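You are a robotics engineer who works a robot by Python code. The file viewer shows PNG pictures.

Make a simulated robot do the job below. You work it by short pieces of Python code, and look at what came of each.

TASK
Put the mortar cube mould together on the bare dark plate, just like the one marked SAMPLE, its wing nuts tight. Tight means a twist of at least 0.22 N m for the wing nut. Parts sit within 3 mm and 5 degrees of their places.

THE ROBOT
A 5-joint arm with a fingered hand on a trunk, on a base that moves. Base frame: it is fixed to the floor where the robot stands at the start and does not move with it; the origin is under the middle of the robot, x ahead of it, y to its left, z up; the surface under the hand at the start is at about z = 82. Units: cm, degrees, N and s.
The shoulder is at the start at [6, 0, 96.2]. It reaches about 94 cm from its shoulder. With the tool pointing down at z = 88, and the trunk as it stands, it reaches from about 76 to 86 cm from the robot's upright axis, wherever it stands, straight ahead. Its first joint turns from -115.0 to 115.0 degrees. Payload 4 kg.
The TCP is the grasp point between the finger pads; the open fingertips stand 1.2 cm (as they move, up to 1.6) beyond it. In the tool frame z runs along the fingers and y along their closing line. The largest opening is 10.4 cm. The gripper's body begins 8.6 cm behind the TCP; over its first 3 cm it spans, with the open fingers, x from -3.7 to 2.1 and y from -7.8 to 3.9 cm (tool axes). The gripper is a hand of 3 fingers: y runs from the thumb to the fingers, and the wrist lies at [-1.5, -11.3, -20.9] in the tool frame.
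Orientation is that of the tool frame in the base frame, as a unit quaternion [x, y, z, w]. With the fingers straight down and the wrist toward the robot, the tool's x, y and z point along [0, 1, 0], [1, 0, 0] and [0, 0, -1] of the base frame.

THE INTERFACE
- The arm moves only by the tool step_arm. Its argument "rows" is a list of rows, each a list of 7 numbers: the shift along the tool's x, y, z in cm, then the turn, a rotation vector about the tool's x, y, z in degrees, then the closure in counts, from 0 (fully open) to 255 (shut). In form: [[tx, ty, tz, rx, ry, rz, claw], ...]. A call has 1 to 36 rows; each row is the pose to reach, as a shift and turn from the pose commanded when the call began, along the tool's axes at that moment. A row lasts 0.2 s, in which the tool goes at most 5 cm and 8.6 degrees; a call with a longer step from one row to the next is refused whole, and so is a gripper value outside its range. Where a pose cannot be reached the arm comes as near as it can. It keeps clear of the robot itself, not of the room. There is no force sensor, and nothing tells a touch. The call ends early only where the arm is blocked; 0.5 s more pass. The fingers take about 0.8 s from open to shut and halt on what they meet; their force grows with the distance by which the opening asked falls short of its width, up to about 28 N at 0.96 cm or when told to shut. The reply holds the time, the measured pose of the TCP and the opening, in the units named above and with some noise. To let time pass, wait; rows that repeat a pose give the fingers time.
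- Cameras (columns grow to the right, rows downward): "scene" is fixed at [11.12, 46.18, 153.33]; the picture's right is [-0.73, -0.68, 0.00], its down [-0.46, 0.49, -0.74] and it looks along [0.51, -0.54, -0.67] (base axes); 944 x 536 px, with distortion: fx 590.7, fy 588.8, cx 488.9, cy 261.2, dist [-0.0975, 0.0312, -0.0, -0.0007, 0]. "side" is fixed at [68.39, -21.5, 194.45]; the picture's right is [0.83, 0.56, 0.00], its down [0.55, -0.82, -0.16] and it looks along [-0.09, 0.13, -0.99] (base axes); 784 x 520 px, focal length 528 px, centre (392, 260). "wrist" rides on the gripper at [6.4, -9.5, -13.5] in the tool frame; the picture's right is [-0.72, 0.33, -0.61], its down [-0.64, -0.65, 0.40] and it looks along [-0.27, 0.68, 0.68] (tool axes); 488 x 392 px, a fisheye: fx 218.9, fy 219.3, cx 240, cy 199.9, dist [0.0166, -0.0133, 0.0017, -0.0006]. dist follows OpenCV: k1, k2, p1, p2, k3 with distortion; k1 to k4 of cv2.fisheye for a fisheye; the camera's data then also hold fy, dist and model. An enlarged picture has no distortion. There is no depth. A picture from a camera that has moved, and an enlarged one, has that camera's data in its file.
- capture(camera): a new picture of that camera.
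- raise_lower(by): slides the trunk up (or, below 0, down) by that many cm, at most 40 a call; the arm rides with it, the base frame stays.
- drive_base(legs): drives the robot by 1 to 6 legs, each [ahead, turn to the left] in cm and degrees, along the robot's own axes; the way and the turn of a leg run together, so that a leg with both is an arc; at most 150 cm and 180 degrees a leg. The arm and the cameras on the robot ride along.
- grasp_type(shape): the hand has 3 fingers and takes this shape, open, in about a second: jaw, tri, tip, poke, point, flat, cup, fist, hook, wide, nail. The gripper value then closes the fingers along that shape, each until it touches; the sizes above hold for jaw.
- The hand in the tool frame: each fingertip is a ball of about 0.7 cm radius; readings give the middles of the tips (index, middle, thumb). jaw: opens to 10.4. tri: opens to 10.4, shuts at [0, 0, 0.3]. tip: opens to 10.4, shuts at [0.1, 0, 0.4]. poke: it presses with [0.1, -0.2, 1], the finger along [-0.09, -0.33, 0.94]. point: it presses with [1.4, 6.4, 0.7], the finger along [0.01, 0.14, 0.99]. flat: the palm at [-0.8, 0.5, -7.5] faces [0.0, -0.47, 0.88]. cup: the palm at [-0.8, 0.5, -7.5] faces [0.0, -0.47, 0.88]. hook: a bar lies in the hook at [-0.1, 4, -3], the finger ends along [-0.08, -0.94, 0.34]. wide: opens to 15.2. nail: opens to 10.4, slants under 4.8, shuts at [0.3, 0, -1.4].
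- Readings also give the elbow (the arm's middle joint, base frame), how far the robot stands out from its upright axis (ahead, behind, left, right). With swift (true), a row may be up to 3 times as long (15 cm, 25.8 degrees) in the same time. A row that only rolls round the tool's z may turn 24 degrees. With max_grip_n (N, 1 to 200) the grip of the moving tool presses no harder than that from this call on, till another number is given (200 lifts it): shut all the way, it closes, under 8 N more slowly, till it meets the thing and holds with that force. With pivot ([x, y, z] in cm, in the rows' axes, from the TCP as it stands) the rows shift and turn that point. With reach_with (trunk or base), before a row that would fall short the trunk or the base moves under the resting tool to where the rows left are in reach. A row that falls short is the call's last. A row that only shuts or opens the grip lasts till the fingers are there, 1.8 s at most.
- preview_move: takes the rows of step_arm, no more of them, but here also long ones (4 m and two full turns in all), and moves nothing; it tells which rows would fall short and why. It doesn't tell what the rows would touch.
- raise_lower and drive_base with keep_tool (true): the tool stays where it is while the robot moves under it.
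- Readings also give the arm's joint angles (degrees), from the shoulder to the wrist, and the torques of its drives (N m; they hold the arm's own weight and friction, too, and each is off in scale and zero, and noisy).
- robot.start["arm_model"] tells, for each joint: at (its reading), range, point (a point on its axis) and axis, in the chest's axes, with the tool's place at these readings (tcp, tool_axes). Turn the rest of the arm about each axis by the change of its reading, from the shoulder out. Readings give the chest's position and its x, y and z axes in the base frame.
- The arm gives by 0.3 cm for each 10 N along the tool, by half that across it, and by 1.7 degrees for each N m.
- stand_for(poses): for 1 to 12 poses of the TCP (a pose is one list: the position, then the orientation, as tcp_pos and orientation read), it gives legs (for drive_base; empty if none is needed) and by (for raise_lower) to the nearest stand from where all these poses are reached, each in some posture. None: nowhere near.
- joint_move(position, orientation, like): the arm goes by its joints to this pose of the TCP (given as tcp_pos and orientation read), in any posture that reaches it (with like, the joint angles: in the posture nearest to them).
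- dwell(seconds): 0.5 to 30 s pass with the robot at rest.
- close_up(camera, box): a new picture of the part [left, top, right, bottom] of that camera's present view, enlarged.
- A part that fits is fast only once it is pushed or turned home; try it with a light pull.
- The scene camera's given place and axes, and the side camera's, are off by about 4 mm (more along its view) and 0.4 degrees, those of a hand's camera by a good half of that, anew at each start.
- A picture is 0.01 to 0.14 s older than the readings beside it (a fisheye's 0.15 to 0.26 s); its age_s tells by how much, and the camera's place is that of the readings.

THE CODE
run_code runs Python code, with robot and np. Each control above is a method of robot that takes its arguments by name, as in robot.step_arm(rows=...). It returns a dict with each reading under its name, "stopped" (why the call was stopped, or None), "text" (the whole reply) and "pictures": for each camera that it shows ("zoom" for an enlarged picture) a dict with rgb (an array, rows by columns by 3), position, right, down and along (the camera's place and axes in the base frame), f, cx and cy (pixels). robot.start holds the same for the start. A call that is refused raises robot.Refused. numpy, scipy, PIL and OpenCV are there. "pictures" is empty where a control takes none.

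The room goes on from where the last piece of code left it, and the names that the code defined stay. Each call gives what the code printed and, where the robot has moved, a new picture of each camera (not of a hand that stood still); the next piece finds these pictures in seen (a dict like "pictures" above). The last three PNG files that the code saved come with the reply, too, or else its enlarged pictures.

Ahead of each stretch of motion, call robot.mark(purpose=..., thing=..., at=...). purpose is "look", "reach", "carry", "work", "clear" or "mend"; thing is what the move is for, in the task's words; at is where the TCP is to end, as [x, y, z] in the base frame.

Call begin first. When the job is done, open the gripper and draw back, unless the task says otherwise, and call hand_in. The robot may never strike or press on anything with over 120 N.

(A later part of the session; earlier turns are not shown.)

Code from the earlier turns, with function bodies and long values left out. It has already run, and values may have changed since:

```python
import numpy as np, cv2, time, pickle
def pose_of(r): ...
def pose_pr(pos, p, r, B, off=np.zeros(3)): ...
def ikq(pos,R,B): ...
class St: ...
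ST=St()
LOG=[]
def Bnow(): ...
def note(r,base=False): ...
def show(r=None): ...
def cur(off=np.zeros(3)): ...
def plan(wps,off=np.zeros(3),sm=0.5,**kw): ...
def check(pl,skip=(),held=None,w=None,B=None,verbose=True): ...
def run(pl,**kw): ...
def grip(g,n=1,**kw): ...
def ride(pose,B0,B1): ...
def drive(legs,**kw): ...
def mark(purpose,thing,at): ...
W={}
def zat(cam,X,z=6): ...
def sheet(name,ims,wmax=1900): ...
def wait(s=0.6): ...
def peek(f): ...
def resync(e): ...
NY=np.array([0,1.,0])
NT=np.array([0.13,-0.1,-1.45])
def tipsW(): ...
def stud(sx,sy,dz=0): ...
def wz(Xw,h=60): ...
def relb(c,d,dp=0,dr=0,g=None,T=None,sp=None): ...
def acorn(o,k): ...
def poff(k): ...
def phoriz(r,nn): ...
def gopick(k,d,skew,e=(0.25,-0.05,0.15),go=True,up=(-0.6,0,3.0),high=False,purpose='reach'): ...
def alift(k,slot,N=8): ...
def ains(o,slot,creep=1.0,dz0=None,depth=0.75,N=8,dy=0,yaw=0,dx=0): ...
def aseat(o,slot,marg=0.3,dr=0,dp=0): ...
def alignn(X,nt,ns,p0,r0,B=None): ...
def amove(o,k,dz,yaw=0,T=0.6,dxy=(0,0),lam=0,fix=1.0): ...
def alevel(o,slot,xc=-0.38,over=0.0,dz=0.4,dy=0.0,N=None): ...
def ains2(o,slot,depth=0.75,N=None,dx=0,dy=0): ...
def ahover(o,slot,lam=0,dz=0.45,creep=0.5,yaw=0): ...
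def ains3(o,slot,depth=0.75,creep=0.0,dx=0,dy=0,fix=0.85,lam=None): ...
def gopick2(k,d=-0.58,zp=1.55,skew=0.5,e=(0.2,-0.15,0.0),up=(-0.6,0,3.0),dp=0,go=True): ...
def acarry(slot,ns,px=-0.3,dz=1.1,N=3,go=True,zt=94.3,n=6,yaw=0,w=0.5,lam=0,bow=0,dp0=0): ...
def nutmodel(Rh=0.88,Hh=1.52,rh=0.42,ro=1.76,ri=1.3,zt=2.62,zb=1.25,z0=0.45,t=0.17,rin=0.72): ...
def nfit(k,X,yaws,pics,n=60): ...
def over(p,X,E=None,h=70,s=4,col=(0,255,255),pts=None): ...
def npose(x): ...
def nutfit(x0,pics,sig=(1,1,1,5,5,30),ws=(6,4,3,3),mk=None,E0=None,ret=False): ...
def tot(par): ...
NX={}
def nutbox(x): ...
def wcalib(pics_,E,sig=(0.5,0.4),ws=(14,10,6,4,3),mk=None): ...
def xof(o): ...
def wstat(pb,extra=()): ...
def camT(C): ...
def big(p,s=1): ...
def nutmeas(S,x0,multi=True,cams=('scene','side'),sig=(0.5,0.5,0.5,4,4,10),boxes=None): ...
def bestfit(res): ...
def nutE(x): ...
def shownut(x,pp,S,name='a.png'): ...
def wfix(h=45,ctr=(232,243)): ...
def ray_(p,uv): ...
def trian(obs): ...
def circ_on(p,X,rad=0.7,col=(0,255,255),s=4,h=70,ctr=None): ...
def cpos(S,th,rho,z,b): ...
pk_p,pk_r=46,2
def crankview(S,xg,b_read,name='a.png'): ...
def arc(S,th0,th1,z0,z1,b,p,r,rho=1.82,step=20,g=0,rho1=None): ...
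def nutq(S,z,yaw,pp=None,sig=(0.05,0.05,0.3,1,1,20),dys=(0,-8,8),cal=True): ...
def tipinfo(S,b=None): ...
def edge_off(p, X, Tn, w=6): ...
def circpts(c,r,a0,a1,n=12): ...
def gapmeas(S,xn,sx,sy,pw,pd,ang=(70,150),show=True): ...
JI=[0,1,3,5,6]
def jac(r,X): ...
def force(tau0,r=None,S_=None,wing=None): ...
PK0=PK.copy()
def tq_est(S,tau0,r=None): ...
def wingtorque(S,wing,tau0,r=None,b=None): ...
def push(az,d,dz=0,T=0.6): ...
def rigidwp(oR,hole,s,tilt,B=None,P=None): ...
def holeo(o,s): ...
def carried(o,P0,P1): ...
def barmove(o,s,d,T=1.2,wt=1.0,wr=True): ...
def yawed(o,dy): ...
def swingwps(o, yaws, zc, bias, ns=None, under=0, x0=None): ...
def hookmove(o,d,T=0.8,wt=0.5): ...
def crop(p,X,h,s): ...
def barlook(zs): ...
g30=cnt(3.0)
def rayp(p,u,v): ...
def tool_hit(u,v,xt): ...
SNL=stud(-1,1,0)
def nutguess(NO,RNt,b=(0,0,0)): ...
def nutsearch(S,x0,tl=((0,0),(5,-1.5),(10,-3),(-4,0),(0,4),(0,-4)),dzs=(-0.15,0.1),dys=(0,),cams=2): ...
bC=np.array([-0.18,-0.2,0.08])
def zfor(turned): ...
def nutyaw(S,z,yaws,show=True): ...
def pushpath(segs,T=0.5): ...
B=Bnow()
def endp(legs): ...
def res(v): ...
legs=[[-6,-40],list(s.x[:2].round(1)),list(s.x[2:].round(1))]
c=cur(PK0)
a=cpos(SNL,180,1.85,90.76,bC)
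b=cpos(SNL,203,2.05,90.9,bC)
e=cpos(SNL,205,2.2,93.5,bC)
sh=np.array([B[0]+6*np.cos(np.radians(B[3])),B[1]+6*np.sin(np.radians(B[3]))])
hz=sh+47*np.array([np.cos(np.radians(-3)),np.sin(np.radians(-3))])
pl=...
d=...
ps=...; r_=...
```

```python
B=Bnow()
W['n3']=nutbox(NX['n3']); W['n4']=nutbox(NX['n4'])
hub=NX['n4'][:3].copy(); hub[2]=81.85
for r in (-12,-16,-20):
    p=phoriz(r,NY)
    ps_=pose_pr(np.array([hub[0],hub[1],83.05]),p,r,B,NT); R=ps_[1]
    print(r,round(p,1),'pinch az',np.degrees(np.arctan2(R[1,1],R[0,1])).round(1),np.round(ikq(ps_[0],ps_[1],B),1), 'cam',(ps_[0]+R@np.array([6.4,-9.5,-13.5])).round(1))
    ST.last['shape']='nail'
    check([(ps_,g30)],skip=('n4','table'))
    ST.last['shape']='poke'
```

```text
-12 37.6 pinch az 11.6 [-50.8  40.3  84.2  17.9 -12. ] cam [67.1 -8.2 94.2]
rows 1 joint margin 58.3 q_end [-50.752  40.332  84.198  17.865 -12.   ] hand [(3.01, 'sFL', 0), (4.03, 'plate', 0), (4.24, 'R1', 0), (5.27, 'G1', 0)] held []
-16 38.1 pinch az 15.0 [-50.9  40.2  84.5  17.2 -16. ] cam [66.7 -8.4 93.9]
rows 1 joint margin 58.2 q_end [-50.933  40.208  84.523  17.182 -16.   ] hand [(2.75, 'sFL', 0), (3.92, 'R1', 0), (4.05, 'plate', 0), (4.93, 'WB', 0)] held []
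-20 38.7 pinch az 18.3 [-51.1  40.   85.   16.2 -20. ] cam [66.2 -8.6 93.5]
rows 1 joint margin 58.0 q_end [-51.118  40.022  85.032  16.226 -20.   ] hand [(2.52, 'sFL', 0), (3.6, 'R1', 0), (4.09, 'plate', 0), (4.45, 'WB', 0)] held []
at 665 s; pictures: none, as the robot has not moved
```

```python
rN=-17; pN=phoriz(rN,NY)
hov=pose_pr(np.array([hub[0],hub[1],93.2]),pN,rN,B,NT)[0]; print(hov)
pl=plan([[66,-27,98.5,39,-13,0,1],[hov[0],hov[1],hov[2],pN,rN,0,1]])
check(pl)
mark('reach','wing nut',[hub[0],hub[1],81.7])
run(pl)
r=robot.grasp_type(shape='nail'); note(r); ST.g=0
pw=wz(hub+[0,0,1.2],30)
rs=[nutfit(np.r_[hub[0]+dx,hub[1]+dy,81.95,0,0,131.6],[pw],sig=(1,1,0.05,1,1,3),ret=True) for dx in (-0.4,0,0.4) for dy in (-0.4,0,0.4)]
rs.sort(key=lambda r:-r[1])
for r_ in rs[:3]: print(r_)
shownut(rs[0][0],[pw],hub+[0,0,0.5],'a.png')
```

```text
[ 78.094 -14.251  91.797]
rows 16 joint margin 12.6 q_end [-50.979  33.23   78.799  29.74  -17.   ] hand [(4.2, 'sFR', 11), (5.28, 'R2', 11), (6.16, 'G2', 12), (6.41, 'sm_nut1-1', 6), (6.48, 'WB', 11)] held []
t 668.2 tcp [ 77.57 -13.62  91.65] err [-0.524  0.631 -0.147] [0.171 0.658 0.062] w 0.0 q [-51.4  32.7  79.6  30.1 -16.7] tq [  0.06 -19.49  -8.04  -0.72   0.15] B [  6.645 -12.84   96.14  -48.665] tips [[0.3, -0.03, 0.28], [-0.92, -0.37, -4.74], [0.58, -0.34, -4.12]]
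(array([ 77.597, -13.82 ,  81.985,   0.509,   0.23 , 131.219]), np.float64(108.82808624381474), 141)
(array([ 77.906, -13.848,  81.949,   3.876,  -2.269, 130.787]), np.float64(47.878008802670095), 110)
(array([ 77.768, -14.241,  81.954,   1.895,   2.095, 132.697]), np.float64(43.967293901284535), 86)
at 669 s; pictures: scene, wrist, side, a.png
```

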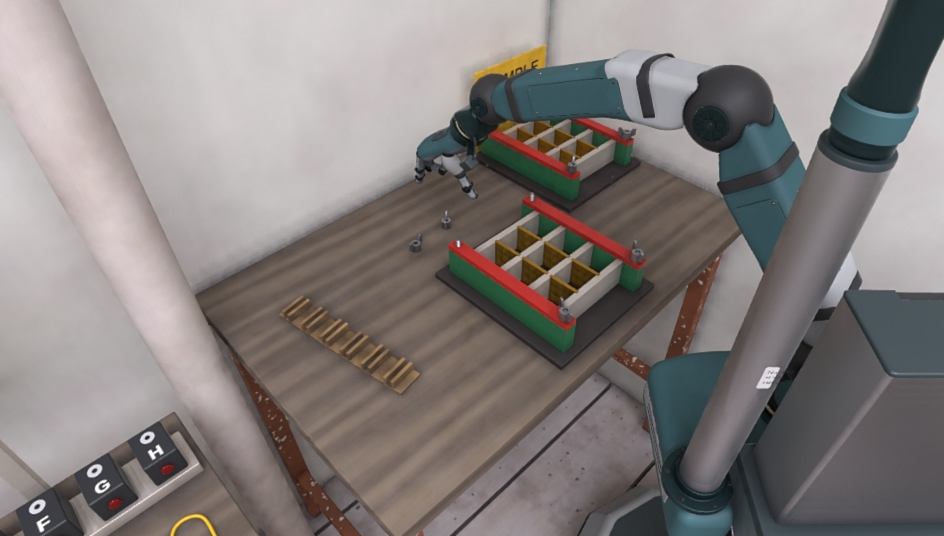

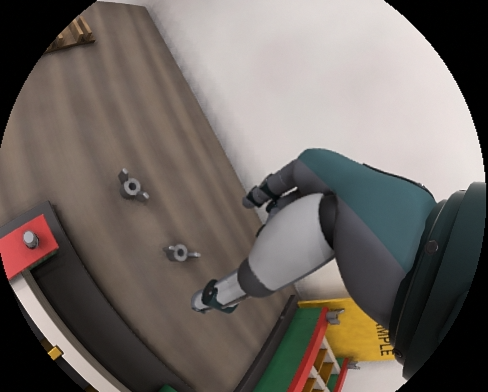

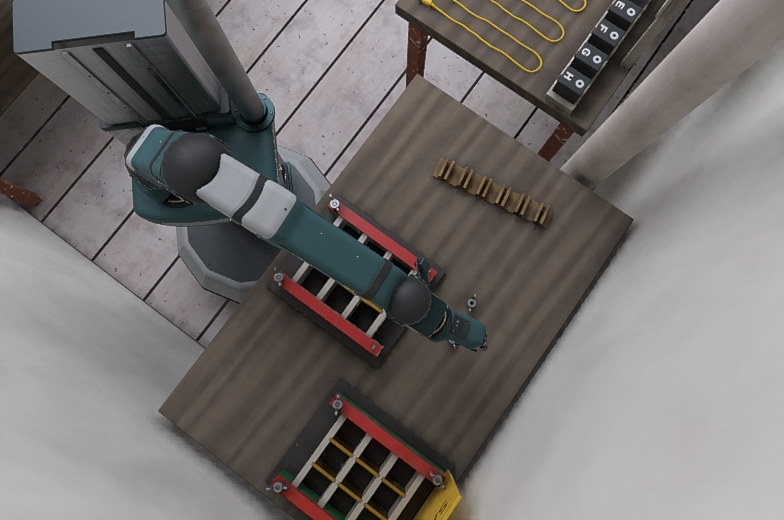

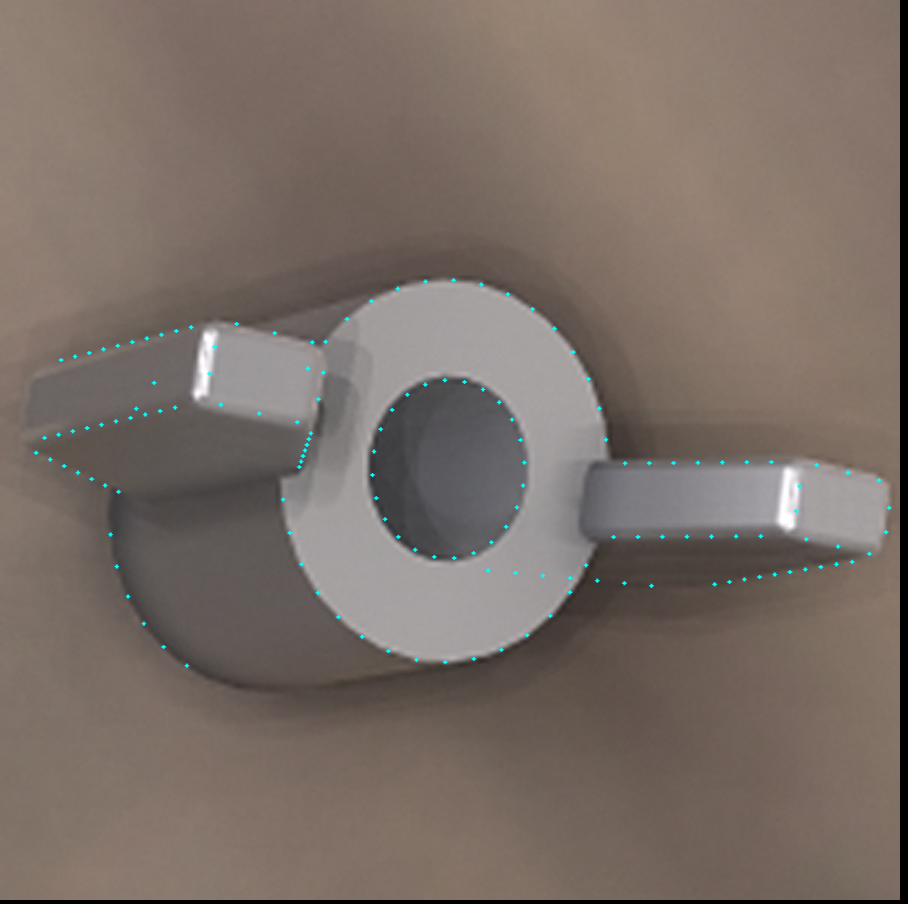

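```python
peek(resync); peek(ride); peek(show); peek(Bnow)
for i in range(len(LOG)-6,len(LOG)): print(LOG[i]['time_s'],LOG[i]['tcp_pos'],LOG[i]['orientation'],LOG[i]['robot x, y, heading'],LOG[i]['chest position'],LOG[i]['joint angles'])
print(ST.cmd)
```

```text
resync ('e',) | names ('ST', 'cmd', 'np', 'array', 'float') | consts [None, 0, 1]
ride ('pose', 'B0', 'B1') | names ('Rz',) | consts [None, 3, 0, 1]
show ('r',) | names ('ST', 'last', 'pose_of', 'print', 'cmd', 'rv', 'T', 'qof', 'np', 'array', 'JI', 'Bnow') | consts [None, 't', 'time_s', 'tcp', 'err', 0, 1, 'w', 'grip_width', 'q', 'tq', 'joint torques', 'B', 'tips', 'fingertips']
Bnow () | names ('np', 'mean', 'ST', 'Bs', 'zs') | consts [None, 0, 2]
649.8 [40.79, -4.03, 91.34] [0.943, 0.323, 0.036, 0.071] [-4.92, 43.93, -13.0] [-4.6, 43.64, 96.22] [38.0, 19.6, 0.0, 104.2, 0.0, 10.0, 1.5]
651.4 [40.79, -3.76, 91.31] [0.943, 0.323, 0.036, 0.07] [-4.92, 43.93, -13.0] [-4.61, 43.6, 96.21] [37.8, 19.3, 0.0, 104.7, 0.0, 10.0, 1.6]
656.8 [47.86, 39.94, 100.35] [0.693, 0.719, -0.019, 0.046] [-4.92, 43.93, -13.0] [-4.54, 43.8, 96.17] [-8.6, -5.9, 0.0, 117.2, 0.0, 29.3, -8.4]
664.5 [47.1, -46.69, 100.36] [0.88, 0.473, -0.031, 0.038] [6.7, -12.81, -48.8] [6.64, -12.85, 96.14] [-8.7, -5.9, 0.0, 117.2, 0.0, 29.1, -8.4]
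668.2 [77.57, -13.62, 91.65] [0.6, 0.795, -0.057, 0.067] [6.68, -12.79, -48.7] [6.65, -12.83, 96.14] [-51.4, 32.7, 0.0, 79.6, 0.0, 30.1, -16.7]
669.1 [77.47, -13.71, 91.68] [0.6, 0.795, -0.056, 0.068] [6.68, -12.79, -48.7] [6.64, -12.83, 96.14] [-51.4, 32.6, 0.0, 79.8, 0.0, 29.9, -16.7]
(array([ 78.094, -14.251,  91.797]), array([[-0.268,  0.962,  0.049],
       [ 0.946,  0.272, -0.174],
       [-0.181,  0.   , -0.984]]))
at 669 s; pictures: none, as the robot has not moved
```

```python
c=cur(); B=Bnow()
ST.cmd=pose_pr(c[:3]+np.array([-0.42,0.58,-0.38]),c[3],c[4],B,np.zeros(3))
show(ST.last)
xr=rs[0][0]
tgt=np.array([xr[0]+0.15+0.05,xr[1]-0.05-0.05,0])
pl=plan([[tgt[0],tgt[1],89.5,pN,rN,g30,0.7],[tgt[0],tgt[1],85.2,pN,rN,g30,0.7]],off=NT)
check(pl,skip=('n4',))
run(pl)
t=tipsW(); print(t,(t[0]+t[2])/2)
pw=wz(hub+[0,0,1.5],45)
rs=[nutfit(np.r_[xr[0]+dx,xr[1]+dy,81.95,0,0,xr[5]],[pw],sig=(1,1,0.3,1,1,3),ret=True) for dx in (-0.15,0,0.15) for dy in (-0.15,0,0.15)]
rs.sort(key=lambda r:-r[1])
for r_ in rs[:4]: print(r_)
ps=[zat('scene',hub+[0,0,2.5])]
sheet('a.png',[circ_on(ps[0],t[0],0.7,(255,0,0),3,120),circ_on(ps[0],t[2],0.7,(255,0,0),3,120),big(pw,2)])
```

```text
t 669.1 tcp [ 77.47 -13.71  91.68] err [-0.204 -0.039  0.263] [ 0.199  0.499 -0.429] w 9.63 q [-51.4  32.6  79.8  29.9 -16.7] tq [  0.31 -19.17  -8.21  -0.69   0.1 ] B [  6.643 -12.837  96.14  -48.66 ] tips [[-0.05, 5.52, 0.34], [-0.92, -0.37, -4.74], [-0.02, -5.68, 0.25]]
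rows 8 joint margin 50.9 q_end [-50.929  38.254  84.123  19.392 -17.   ] hand [(2.59, 'table', 7), (4.7, 'sFL', 7), (4.83, 'plate', 7), (5.66, 'n3', 7), (8.07, 'WB', 0)] held []
t 671.2 tcp [ 77.75 -14.23  83.98] err [-0.249  0.039  0.183] [-0.079  0.705  0.076] w 3.22 q [-50.9  38.1  83.8  20.5 -17.1] tq [  0.16 -20.45  -7.62  -0.74   0.08] B [  6.643 -12.835  96.14  -48.657] tips [[0.24, 2.21, -1.32], [-0.92, -0.37, -4.74], [0.17, -2.34, -1.48]]
[[ 79.762 -13.168  85.209]
 [ 77.466 -14.37   88.812]
 [ 75.398 -14.449  85.434]] [ 77.58  -13.808  85.321]
(array([ 77.685, -13.906,  82.011,   0.386,  -0.303, 131.344]), np.float64(101.76562198174054), 141)
(array([ 77.679, -13.902,  82.015,   0.488,  -0.219, 131.359]), np.float64(101.7415720772477), 141)
(array([ 77.683, -13.905,  82.011,   0.415,  -0.22 , 131.315]), np.float64(100.99527394033207), 141)
(array([ 77.698, -13.916,  82.001,   0.107,  -0.554, 131.272]), np.float64(99.85304795991674), 141)
Traceback (most recent call last):
  File "code325", line 15, in <module>
    sheet('a.png',[circ_on(ps[0],t[0],0.7,(255,0,0),3,120),circ_on(ps[0],t[2],0.7,(255,0,0),3,120),big(pw,2)])
    ~~~~~^^^^^^^^^^^^^^^^^^^^^^^^^^^^^^^^^^^^^^^^^^^^^^^^^^^^^^^^^^^^^^^^^^^^^^^^^^^^^^^^^^^^^^^^^^^^^^^^^^^^^
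AttributeError: 'Image' object has no attribute 'shape'. Did you mean: 'save'?
at 671 s; pictures: scene, wrist, side, 1894_zoom.png, 1895_zoom.png
```

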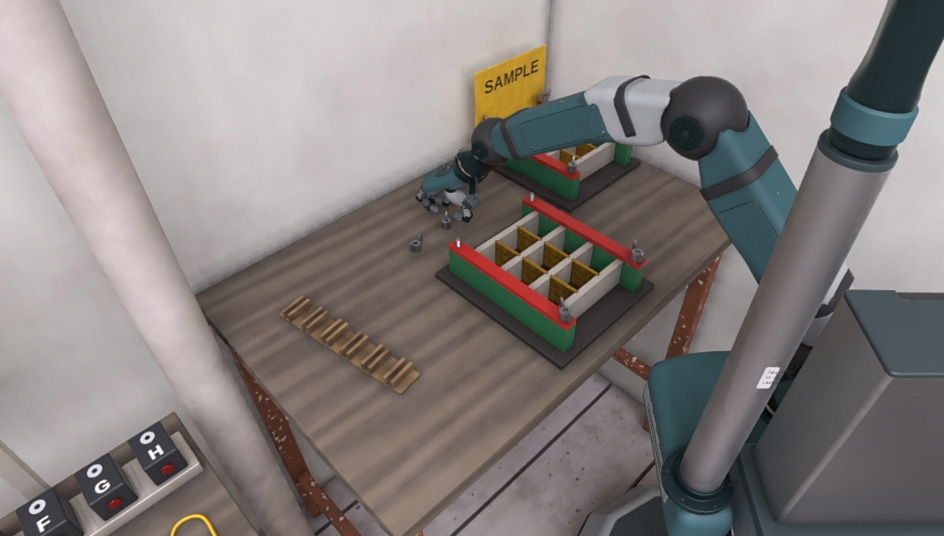

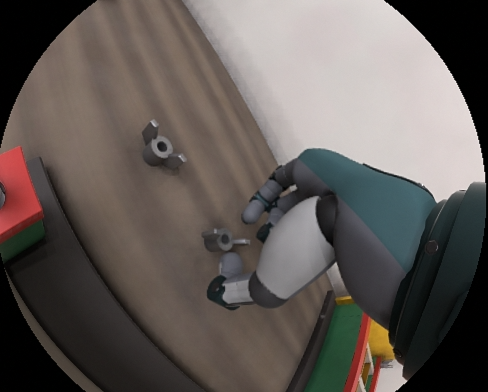

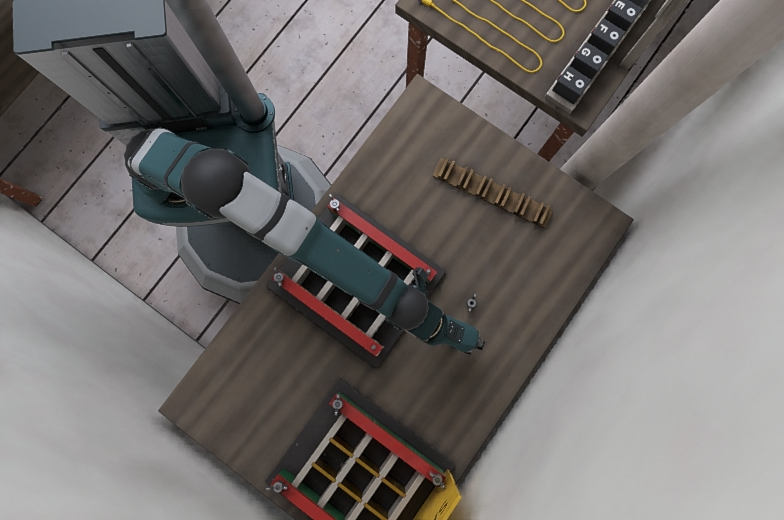

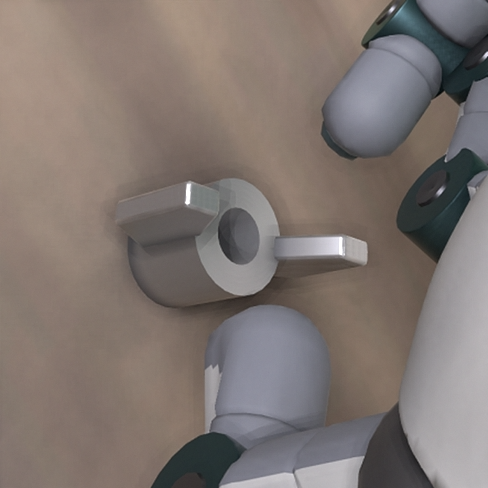

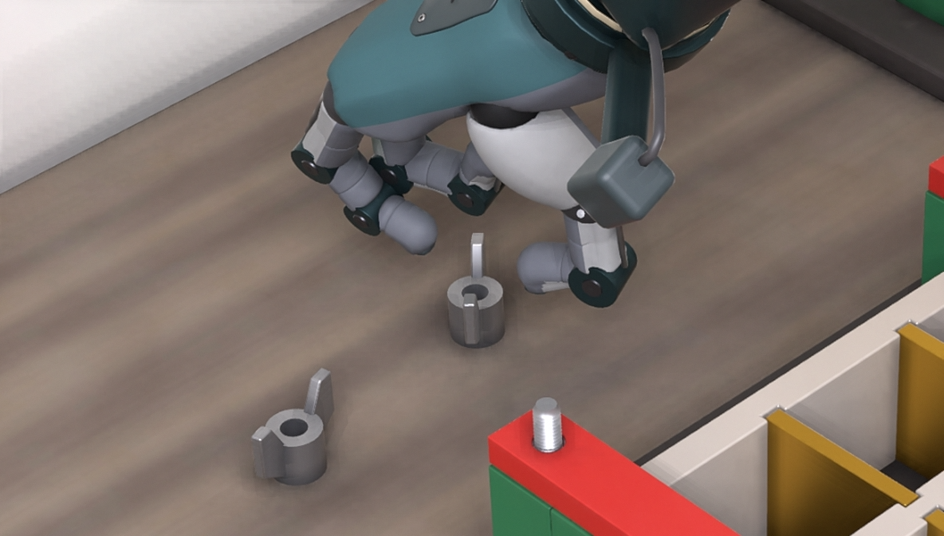

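```python
tauN=np.array(ST.last['joint torques'])[JI]
c=cur(NT)
pl=plan([relb(c,(0.2,-0.1,-1.0),g=g30,T=0.5),relb(c,(0.2,-0.1,-1.95),g=g30,T=0.5)],off=NT)
run(pl)
force(tauN)
t=tipsW(); print(t, (t[0]+t[2])/2)
pw=wz(hub+[0,0,1.5],45)
rs=[nutfit(np.r_[77.68+dx,-13.9+dy,82.0,0,0,131.3],[pw],sig=(1,1,0.15,1,1,3),ret=True) for dx in (-0.15,0,0.15) for dy in (-0.15,0,0.15)]
rs.sort(key=lambda r:-r[1])
for r_ in rs[:3]: print(r_)
ps=[zat('scene',hub+[0,0,1.5])]
```

```text
t 673.1 tcp [ 77.92 -14.22  82.14] err [-0.279  0.149  0.293] [-0.147  0.614  0.174] w 3.08 q [-50.9  39.9  84.2  18.3 -17.1] tq [  0.24 -18.47  -6.96  -0.27   0.12] B [  6.64  -12.834  96.142 -48.655] tips [[0.21, 2.32, -1.44], [-0.92, -0.37, -4.74], [0.15, -2.3, -1.47]]
F [-0.9 -0.  -1.5] res [ 0.11  0.8  -0.36  0.09  0.06]
[[ 80.039 -13.133  83.493]
 [ 77.629 -14.354  86.972]
 [ 75.61  -14.447  83.584]] [ 77.824 -13.79   83.538]
(array([ 77.39 , -13.837,  81.911,   0.514,  -0.062, 131.701]), np.float64(96.55612697320197), 130)
(array([ 77.402, -13.839,  81.9  ,   0.672,  -0.146, 131.541]), np.float64(94.84204463623624), 131)
(array([ 76.764, -13.569,  82.729,  -0.026,   1.243, 133.148]), np.float64(53.662179139830535), 110)
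at 673 s; pictures: scene, wrist, side, 1898_zoom.png, 1899_zoom.png
```

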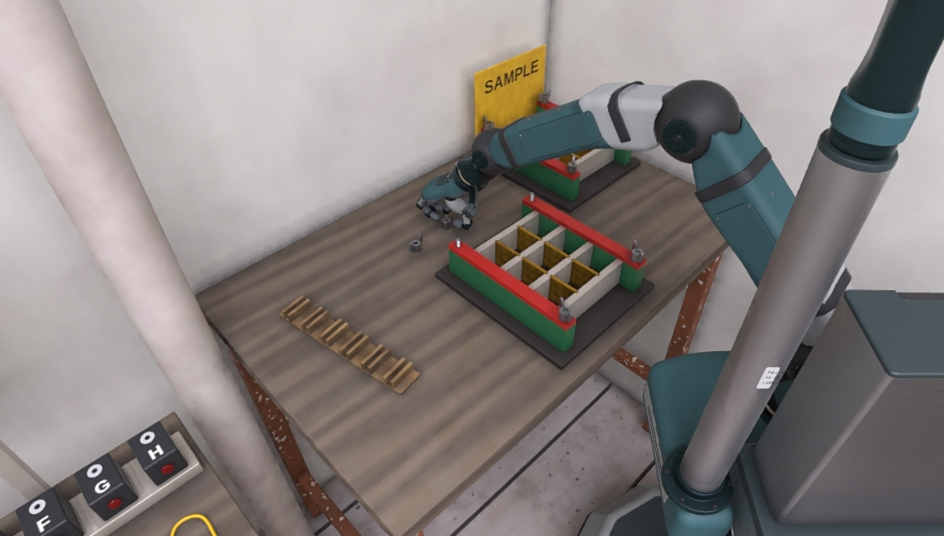

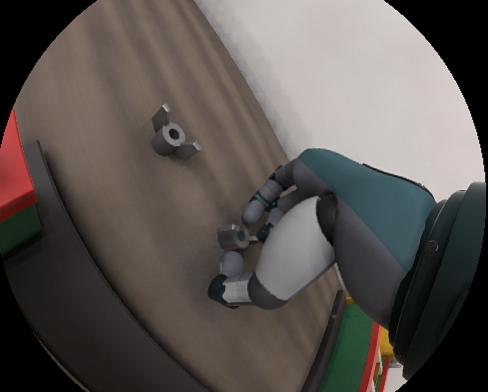

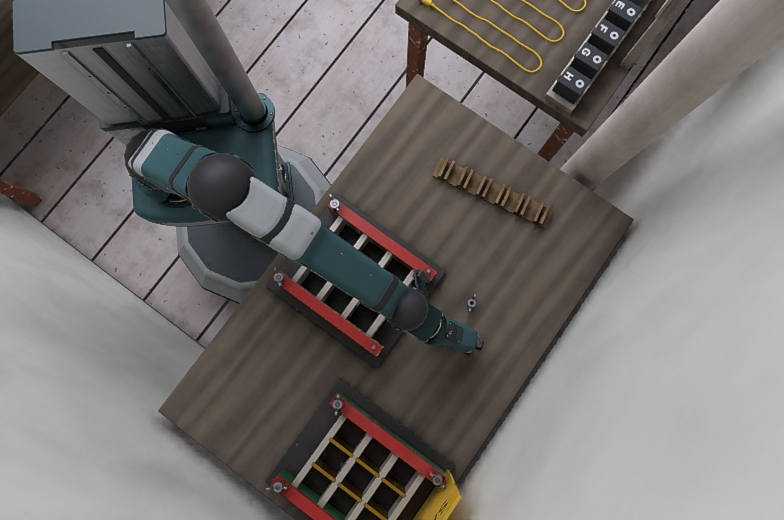

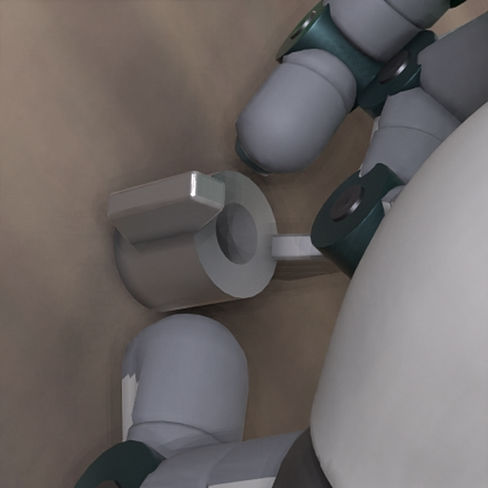

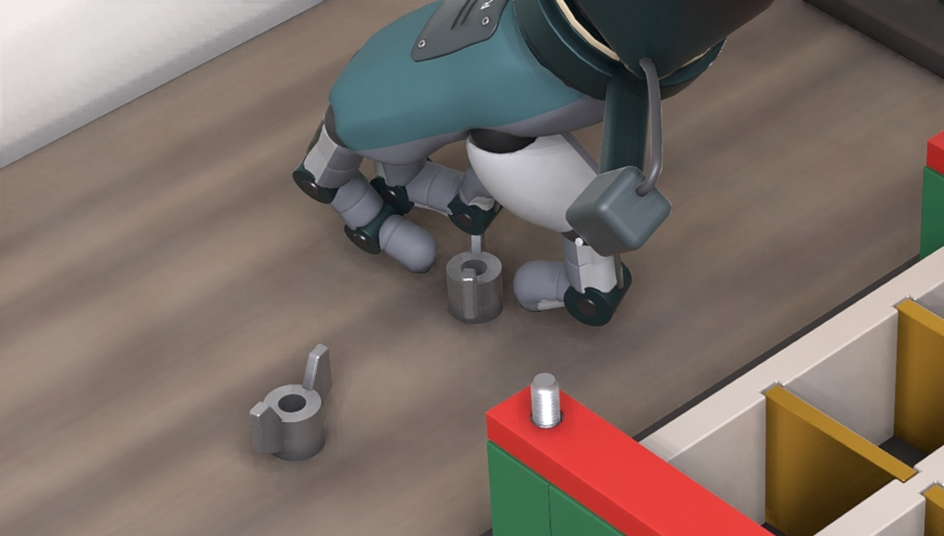

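```python
grip(255,1,max_grip_n=5)
t=tipsW(); print(t,(t[0]+t[2])/2)
pw=wz(hub+[0,0,1.5],45); ps=[zat('scene',hub+[0,0,1.5])]
```

```text
t 674.8 tcp [ 77.91 -14.2   82.1 ] err [-0.289  0.169  0.253] [-0.147  0.614  0.174] w 1.2 q [-50.9  39.9  84.2  18.3 -17.1] tq [  0.13 -19.4   -6.64  -0.54   0.12] B [  6.638 -12.833  96.142 -48.655] tips [[0.31, 1.25, -1.38], [-0.94, -0.41, -5.26], [0.25, -1.48, -1.47]]
[[ 78.975 -13.322  83.388]
 [ 77.565 -14.272  87.447]
 [ 76.362 -14.108  83.517]] [ 77.668 -13.715  83.452]
at 675 s; pictures: scene, wrist, side, 1902_zoom.png, 1903_zoom.png
```

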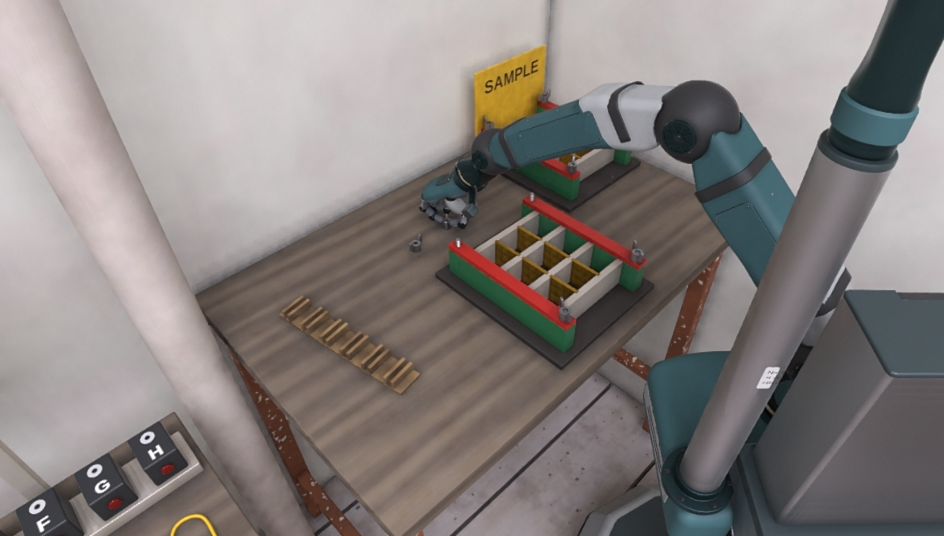

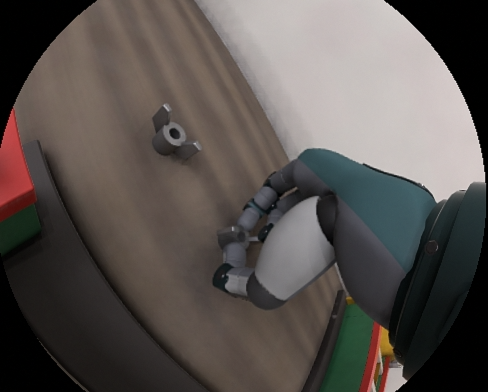

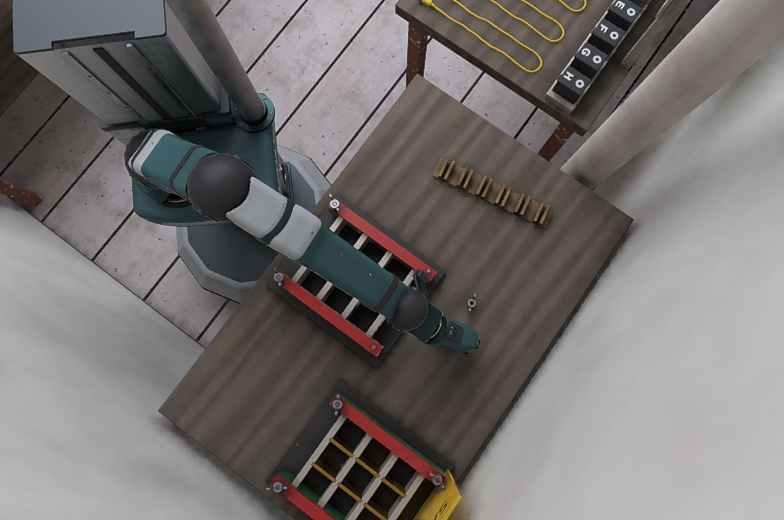

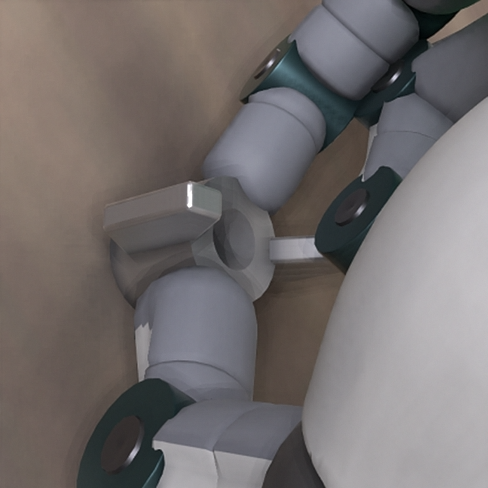

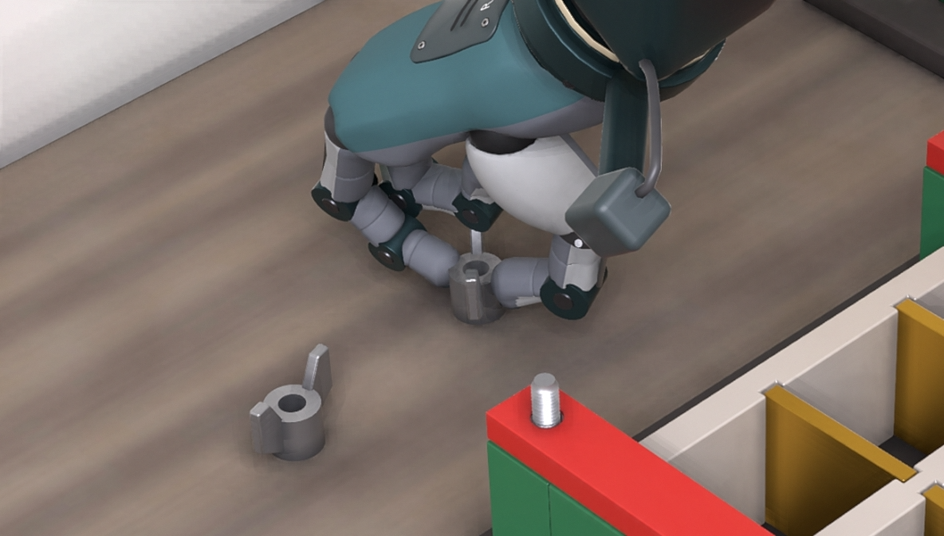

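```python
SFR=stud(1,-1,0); SFL=stud(1,1,0); print(SFR,SFL)
mark('carry','wing nut onto the far right stud',[SFR[0],SFR[1],89.5])
c=cur(NT)
run(plan([relb(c,(0,0,1.8),g=255,T=0.6)],off=NT))
t=tipsW(); print(t,(t[0]+t[2])/2)
W.pop('n4')
pw=wz(hub+[0,0,3.3],45); psn=zat('scene',hub+[0,0,3.3])
m=(t[0]+t[2])/2
rs=[nutfit(np.r_[m[0]+dx,m[1]+dy,m[2]-1.45+dz,0,0,131.3],[pw],sig=(0.15,0.15,0.15,4,4,4),ret=True) for dx in (-0.3,-0.1,0.1) for dy in (-0.15,0.05,0.25) for dz in (0,)]
rs.sort(key=lambda r:-r[1])
for r_ in rs[:3]: print(r_)
xb=rs[0][0]
P,R=pose_of(ST.last); tN,RN=npose(xb); nt0=R.T@(tN-P); print(nt0); RNt=R.T@RN
r2=nutfit(np.r_[hub[:2],83.6,0,0,131.3],[psn],sig=(0.15,0.15,0.15,4,4,4),ret=True); print(r2)
shownut(xb,[pw],hub+[0,0,2.8],'a.png')
```

```text
[ 65.307 -24.284  90.455] [66.068 -5.746 90.455]
t 676.5 tcp [ 77.91 -14.35  83.85] err [-0.289  0.019  0.203] [-0.146  0.614  0.175] w 1.17 q [-50.8  38.5  83.4  20.4 -17.1] tq [  0.42 -19.88  -8.12  -0.72   0.08] B [  6.64  -12.833  96.141 -48.654] tips [[0.3, 1.36, -1.29], [-0.96, -0.41, -5.62], [0.25, -1.48, -1.47]]
[[ 79.087 -13.467  85.05 ]
 [ 77.557 -14.378  89.555]
 [ 76.362 -14.258  85.267]] [ 77.724 -13.863  85.158]
(array([ 77.406, -13.807,  83.608,  -0.327,   2.336, 132.943]), np.float64(86.30095406191579), 126)
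(array([ 77.397, -13.798,  83.619,  -0.184,   2.233, 132.918]), np.float64(84.49927988310546), 127)
(array([ 77.404, -13.791,  83.618,   0.074,   2.065, 132.799]), np.float64(84.35238723589062), 125)
[ 0.693 -0.334  0.123]
(array([ 77.764, -13.912,  83.607,  -0.076,   2.493, 133.579]), np.float64(70.14776184164134), 128)
at 676 s; pictures: scene, wrist, side, a.png
```

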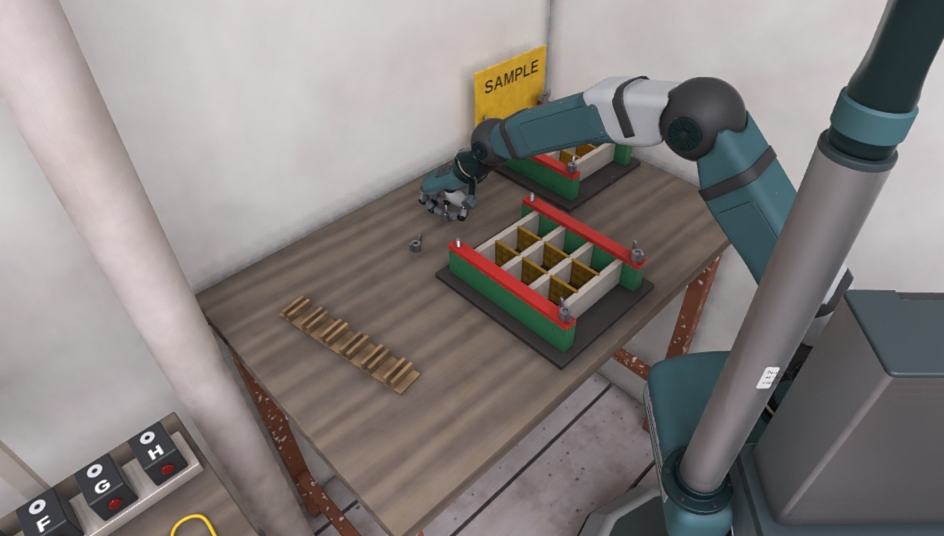

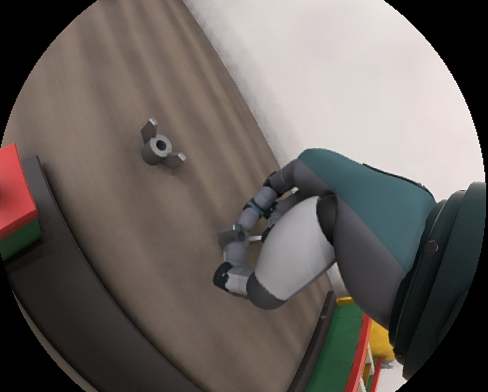

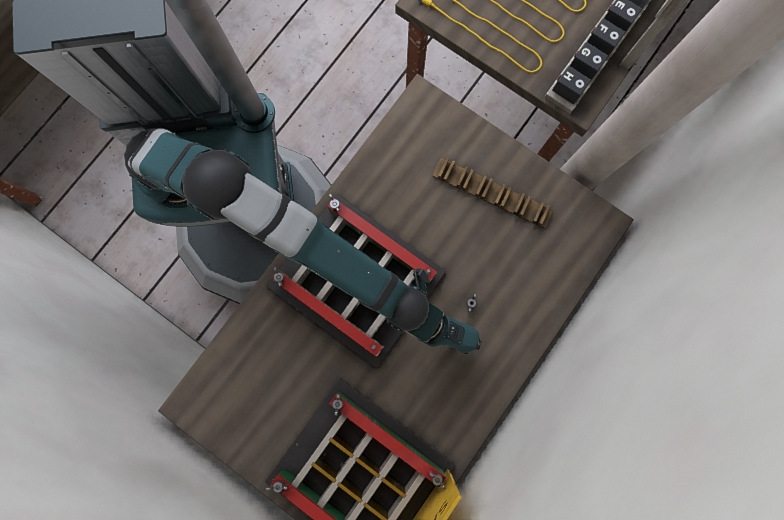

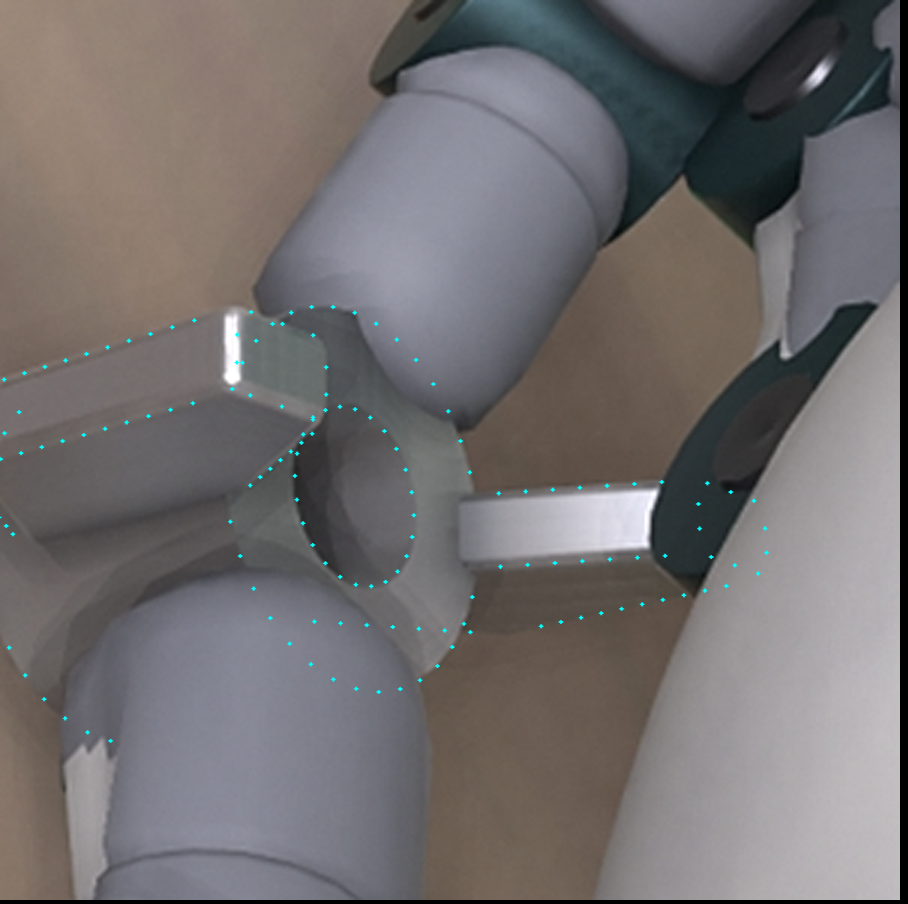

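```python
NO=np.array([0.6,-0.3,0.06])
c=cur(NO); bN=r2[0][:3]-c[:3]; print(c,bN)
tg=SFR-bN+np.array([0,0,0.7])
p2_=pN+2.2
pl=plan([[c[0]-0.3,c[1]-0.4,88.3,pN+0.5,rN,255,0.8],[c[0]-4,c[1]-3.5,92.3,pN+1.2,rN,255,0.8],[tg[0]+0.8,tg[1]+0.6,92.3,p2_,rN,255,0.8],[tg[0],tg[1],tg[2],p2_,rN,255,0.5]],off=NO)
check(pl)
for (ps_,g) in pl: print((ps_[0]+ps_[1]@NO).round(2))
```

```text
[ 77.753 -13.892  83.48   38.236 -17.003] [ 0.011 -0.02   0.128]
rows 11 joint margin 31.7 q_end [-40.507  13.66  110.17   15.739 -17.   ] hand [(1.41, 'sFR', 10), (2.84, 'R2', 10), (3.04, 'table', 0), (3.89, 'G2', 10), (4.14, 'WB', 10)] held []
[ 77.72 -13.94  84.07]
[ 77.58 -14.1   85.71]
[ 76.96 -14.68  88.  ]
[ 75.77 -15.7   90.08]
[ 74.04 -17.14  91.48]
[ 72.1  -18.74  92.2 ]
[ 69.99 -20.47  92.3 ]
[ 67.91 -22.18  92.24]
[ 66.31 -23.47  91.8 ]
[ 65.49 -24.12  91.32]
[ 65.3  -24.26  91.03]
at 676 s; pictures: none, as the robot has not moved
```

```python
run(pl); wait(0.5)
tauN=np.array(ST.last['joint torques'])[JI]
x0=nutguess(NO,RNt,(0.25,-0.1,-0.15)); print(x0)
xb,pp=nutsearch(SFR,x0,tl=((0,0),),dzs=(-0.15,0.1))
```

```text
t 679.2 tcp [ 65.48 -24.77  91.31] err [-0.163  0.042  0.099] [0.084 0.538 0.001] w 1.17 q [-40.5  13.5 109.8  16.8 -17. ] tq [  0.63 -13.17  -7.91  -0.66   0.06] B [  6.64  -12.834  96.141 -48.654] tips [[0.3, 1.36, -1.29], [-0.96, -0.41, -5.62], [0.25, -1.48, -1.47]]
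t 679.7 tcp [ 65.47 -24.78  91.31] err [-0.173  0.032  0.099] [0.084 0.538 0.001] w 1.17 q [-40.5  13.6 109.8  16.8 -17. ] tq [  0.3  -13.68  -7.82  -0.75   0.09] B [  6.64  -12.834  96.141 -48.653] tips [[0.3, 1.36, -1.29], [-0.96, -0.41, -5.62], [0.25, -1.48, -1.47]]
[ 65.372 -24.332  90.98   -0.089   0.086 122.445]
 wcal [-0.187  0.326  0.276  0.014  0.07   0.266] 981 0.92
[ 65.37  -24.514  91.153   0.15    0.439 121.746] 165.8 252
[ 65.367 -24.514  91.155   0.108   0.498 121.75 ] 164.9 252
[ 65.137 -24.351  90.924   2.59    5.044 122.545] 110.7 220
[ 65.314 -24.335  90.847   1.973   0.319 124.232] 99.6 222
[ 65.541 -24.492  90.7     4.408   1.244 122.146] 90.5 216
off [ 0.063 -0.231  0.698]
at 680 s; pictures: scene, wrist, side, a.png
```

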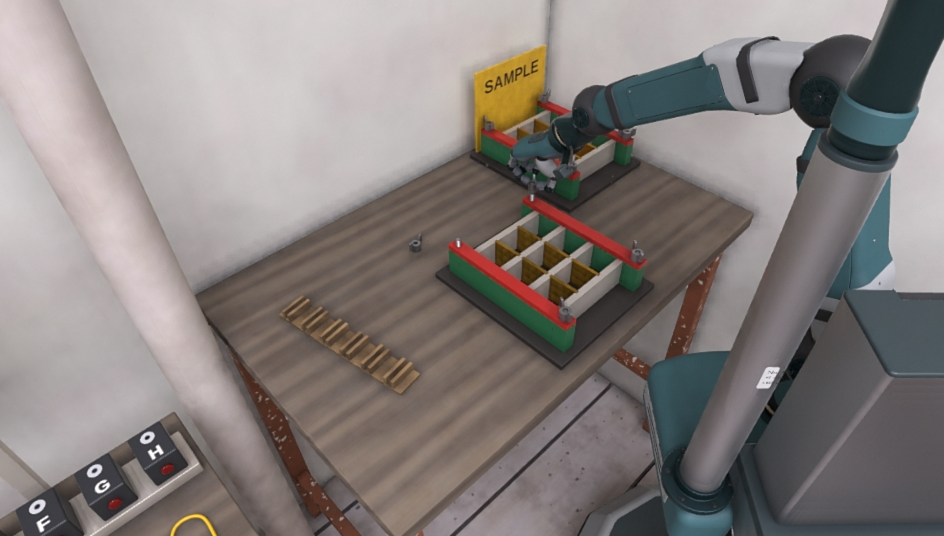

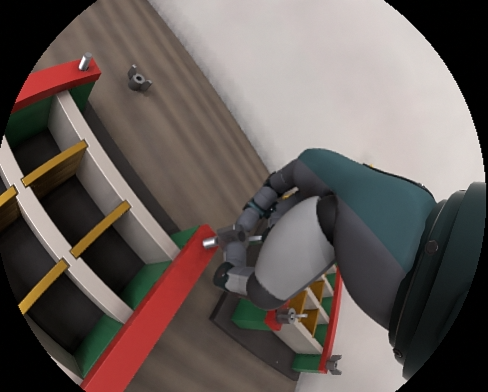

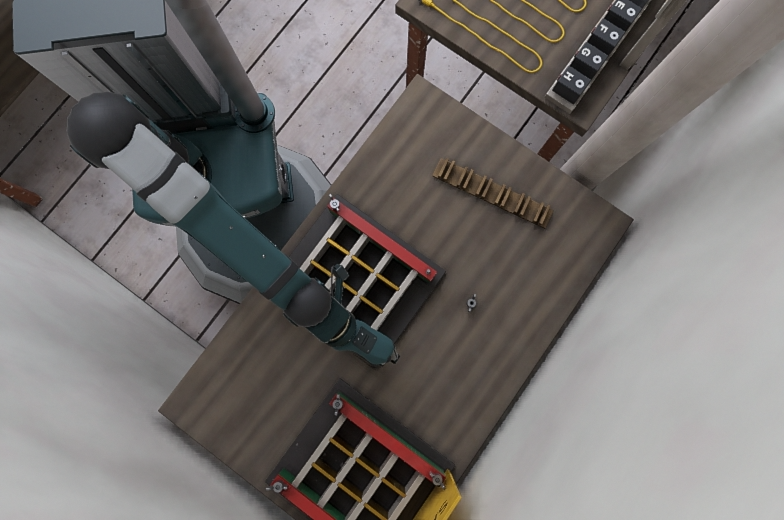

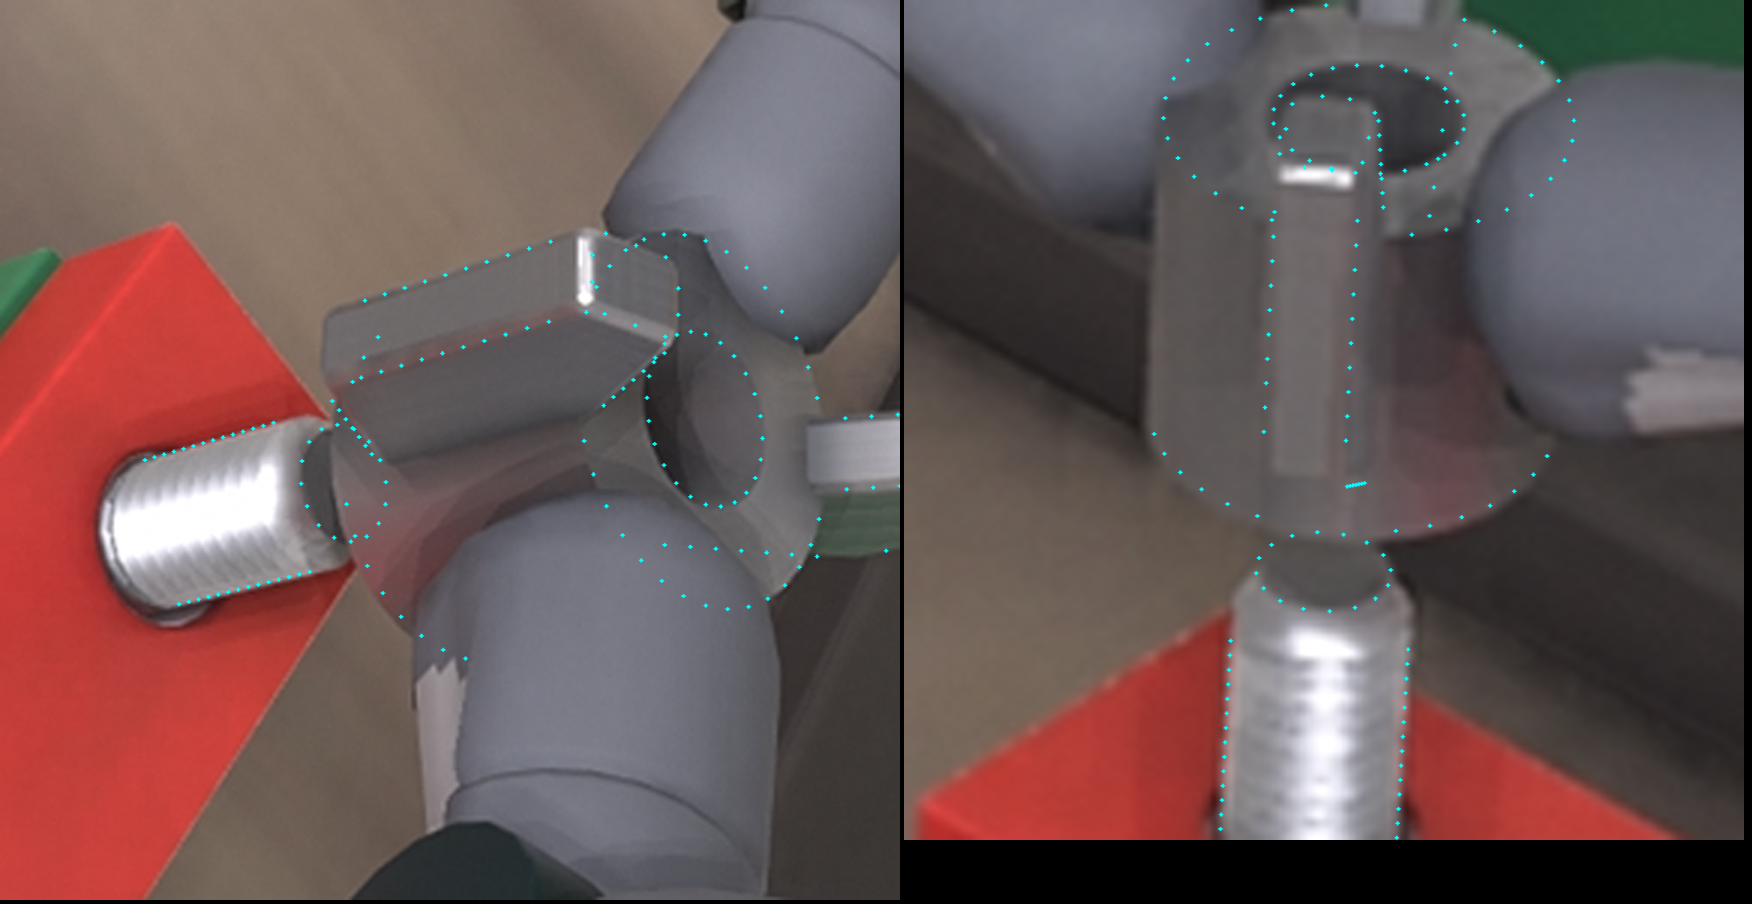

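```python
c=cur(NO)
run(plan([relb(c,(-0.06,0.24,-0.45),g=255,T=0.5)],off=NO)); wait(0.5)
tauN=np.array(ST.last['joint torques'])[JI]
xb,pp=nutsearch(SFR,xb+np.array([-0.06,0.22,-0.45,0,0,0]),tl=((0,0),),dzs=(-0.15,0.1))
```

```text
t 680.9 tcp [ 65.42 -24.66  90.99] err [-0.165 -0.09   0.229] [ 0.164  0.632 -0.167] w 1.17 q [-40.7  13.7 110.2  16.2 -16.9] tq [  0.51 -13.36  -7.47  -0.86   0.1 ] B [  6.639 -12.835  96.141 -48.653] tips [[0.3, 1.36, -1.29], [-0.96, -0.41, -5.62], [0.25, -1.48, -1.47]]
t 681.4 tcp [ 65.42 -24.66  90.99] err [-0.165 -0.09   0.229] [ 0.164  0.632 -0.167] w 1.17 q [-40.7  13.7 110.2  16.2 -16.9] tq [  0.45 -13.73  -7.74  -0.77   0.1 ] B [  6.639 -12.835  96.141 -48.652] tips [[0.3, 1.36, -1.29], [-0.96, -0.41, -5.62], [0.25, -1.48, -1.47]]
 wcal [-0.277  0.346  0.376  0.014  0.099  0.265] 952 0.91
[ 65.299 -24.31   90.823   0.214   0.568 121.839] 163.2 271
[ 65.303 -24.313  90.82    0.189   0.521 121.844] 161.6 258
[ 65.302 -24.311  90.821   0.202   0.542 121.845] 161.4 257
[ 65.298 -24.312  90.822   0.166   0.6   121.862] 160.6 256
[ 65.305 -24.313  90.82    0.189   0.471 121.832] 160.3 255
off [-0.008 -0.026  0.368]
at 681 s; pictures: scene, wrist, side, a.png
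```

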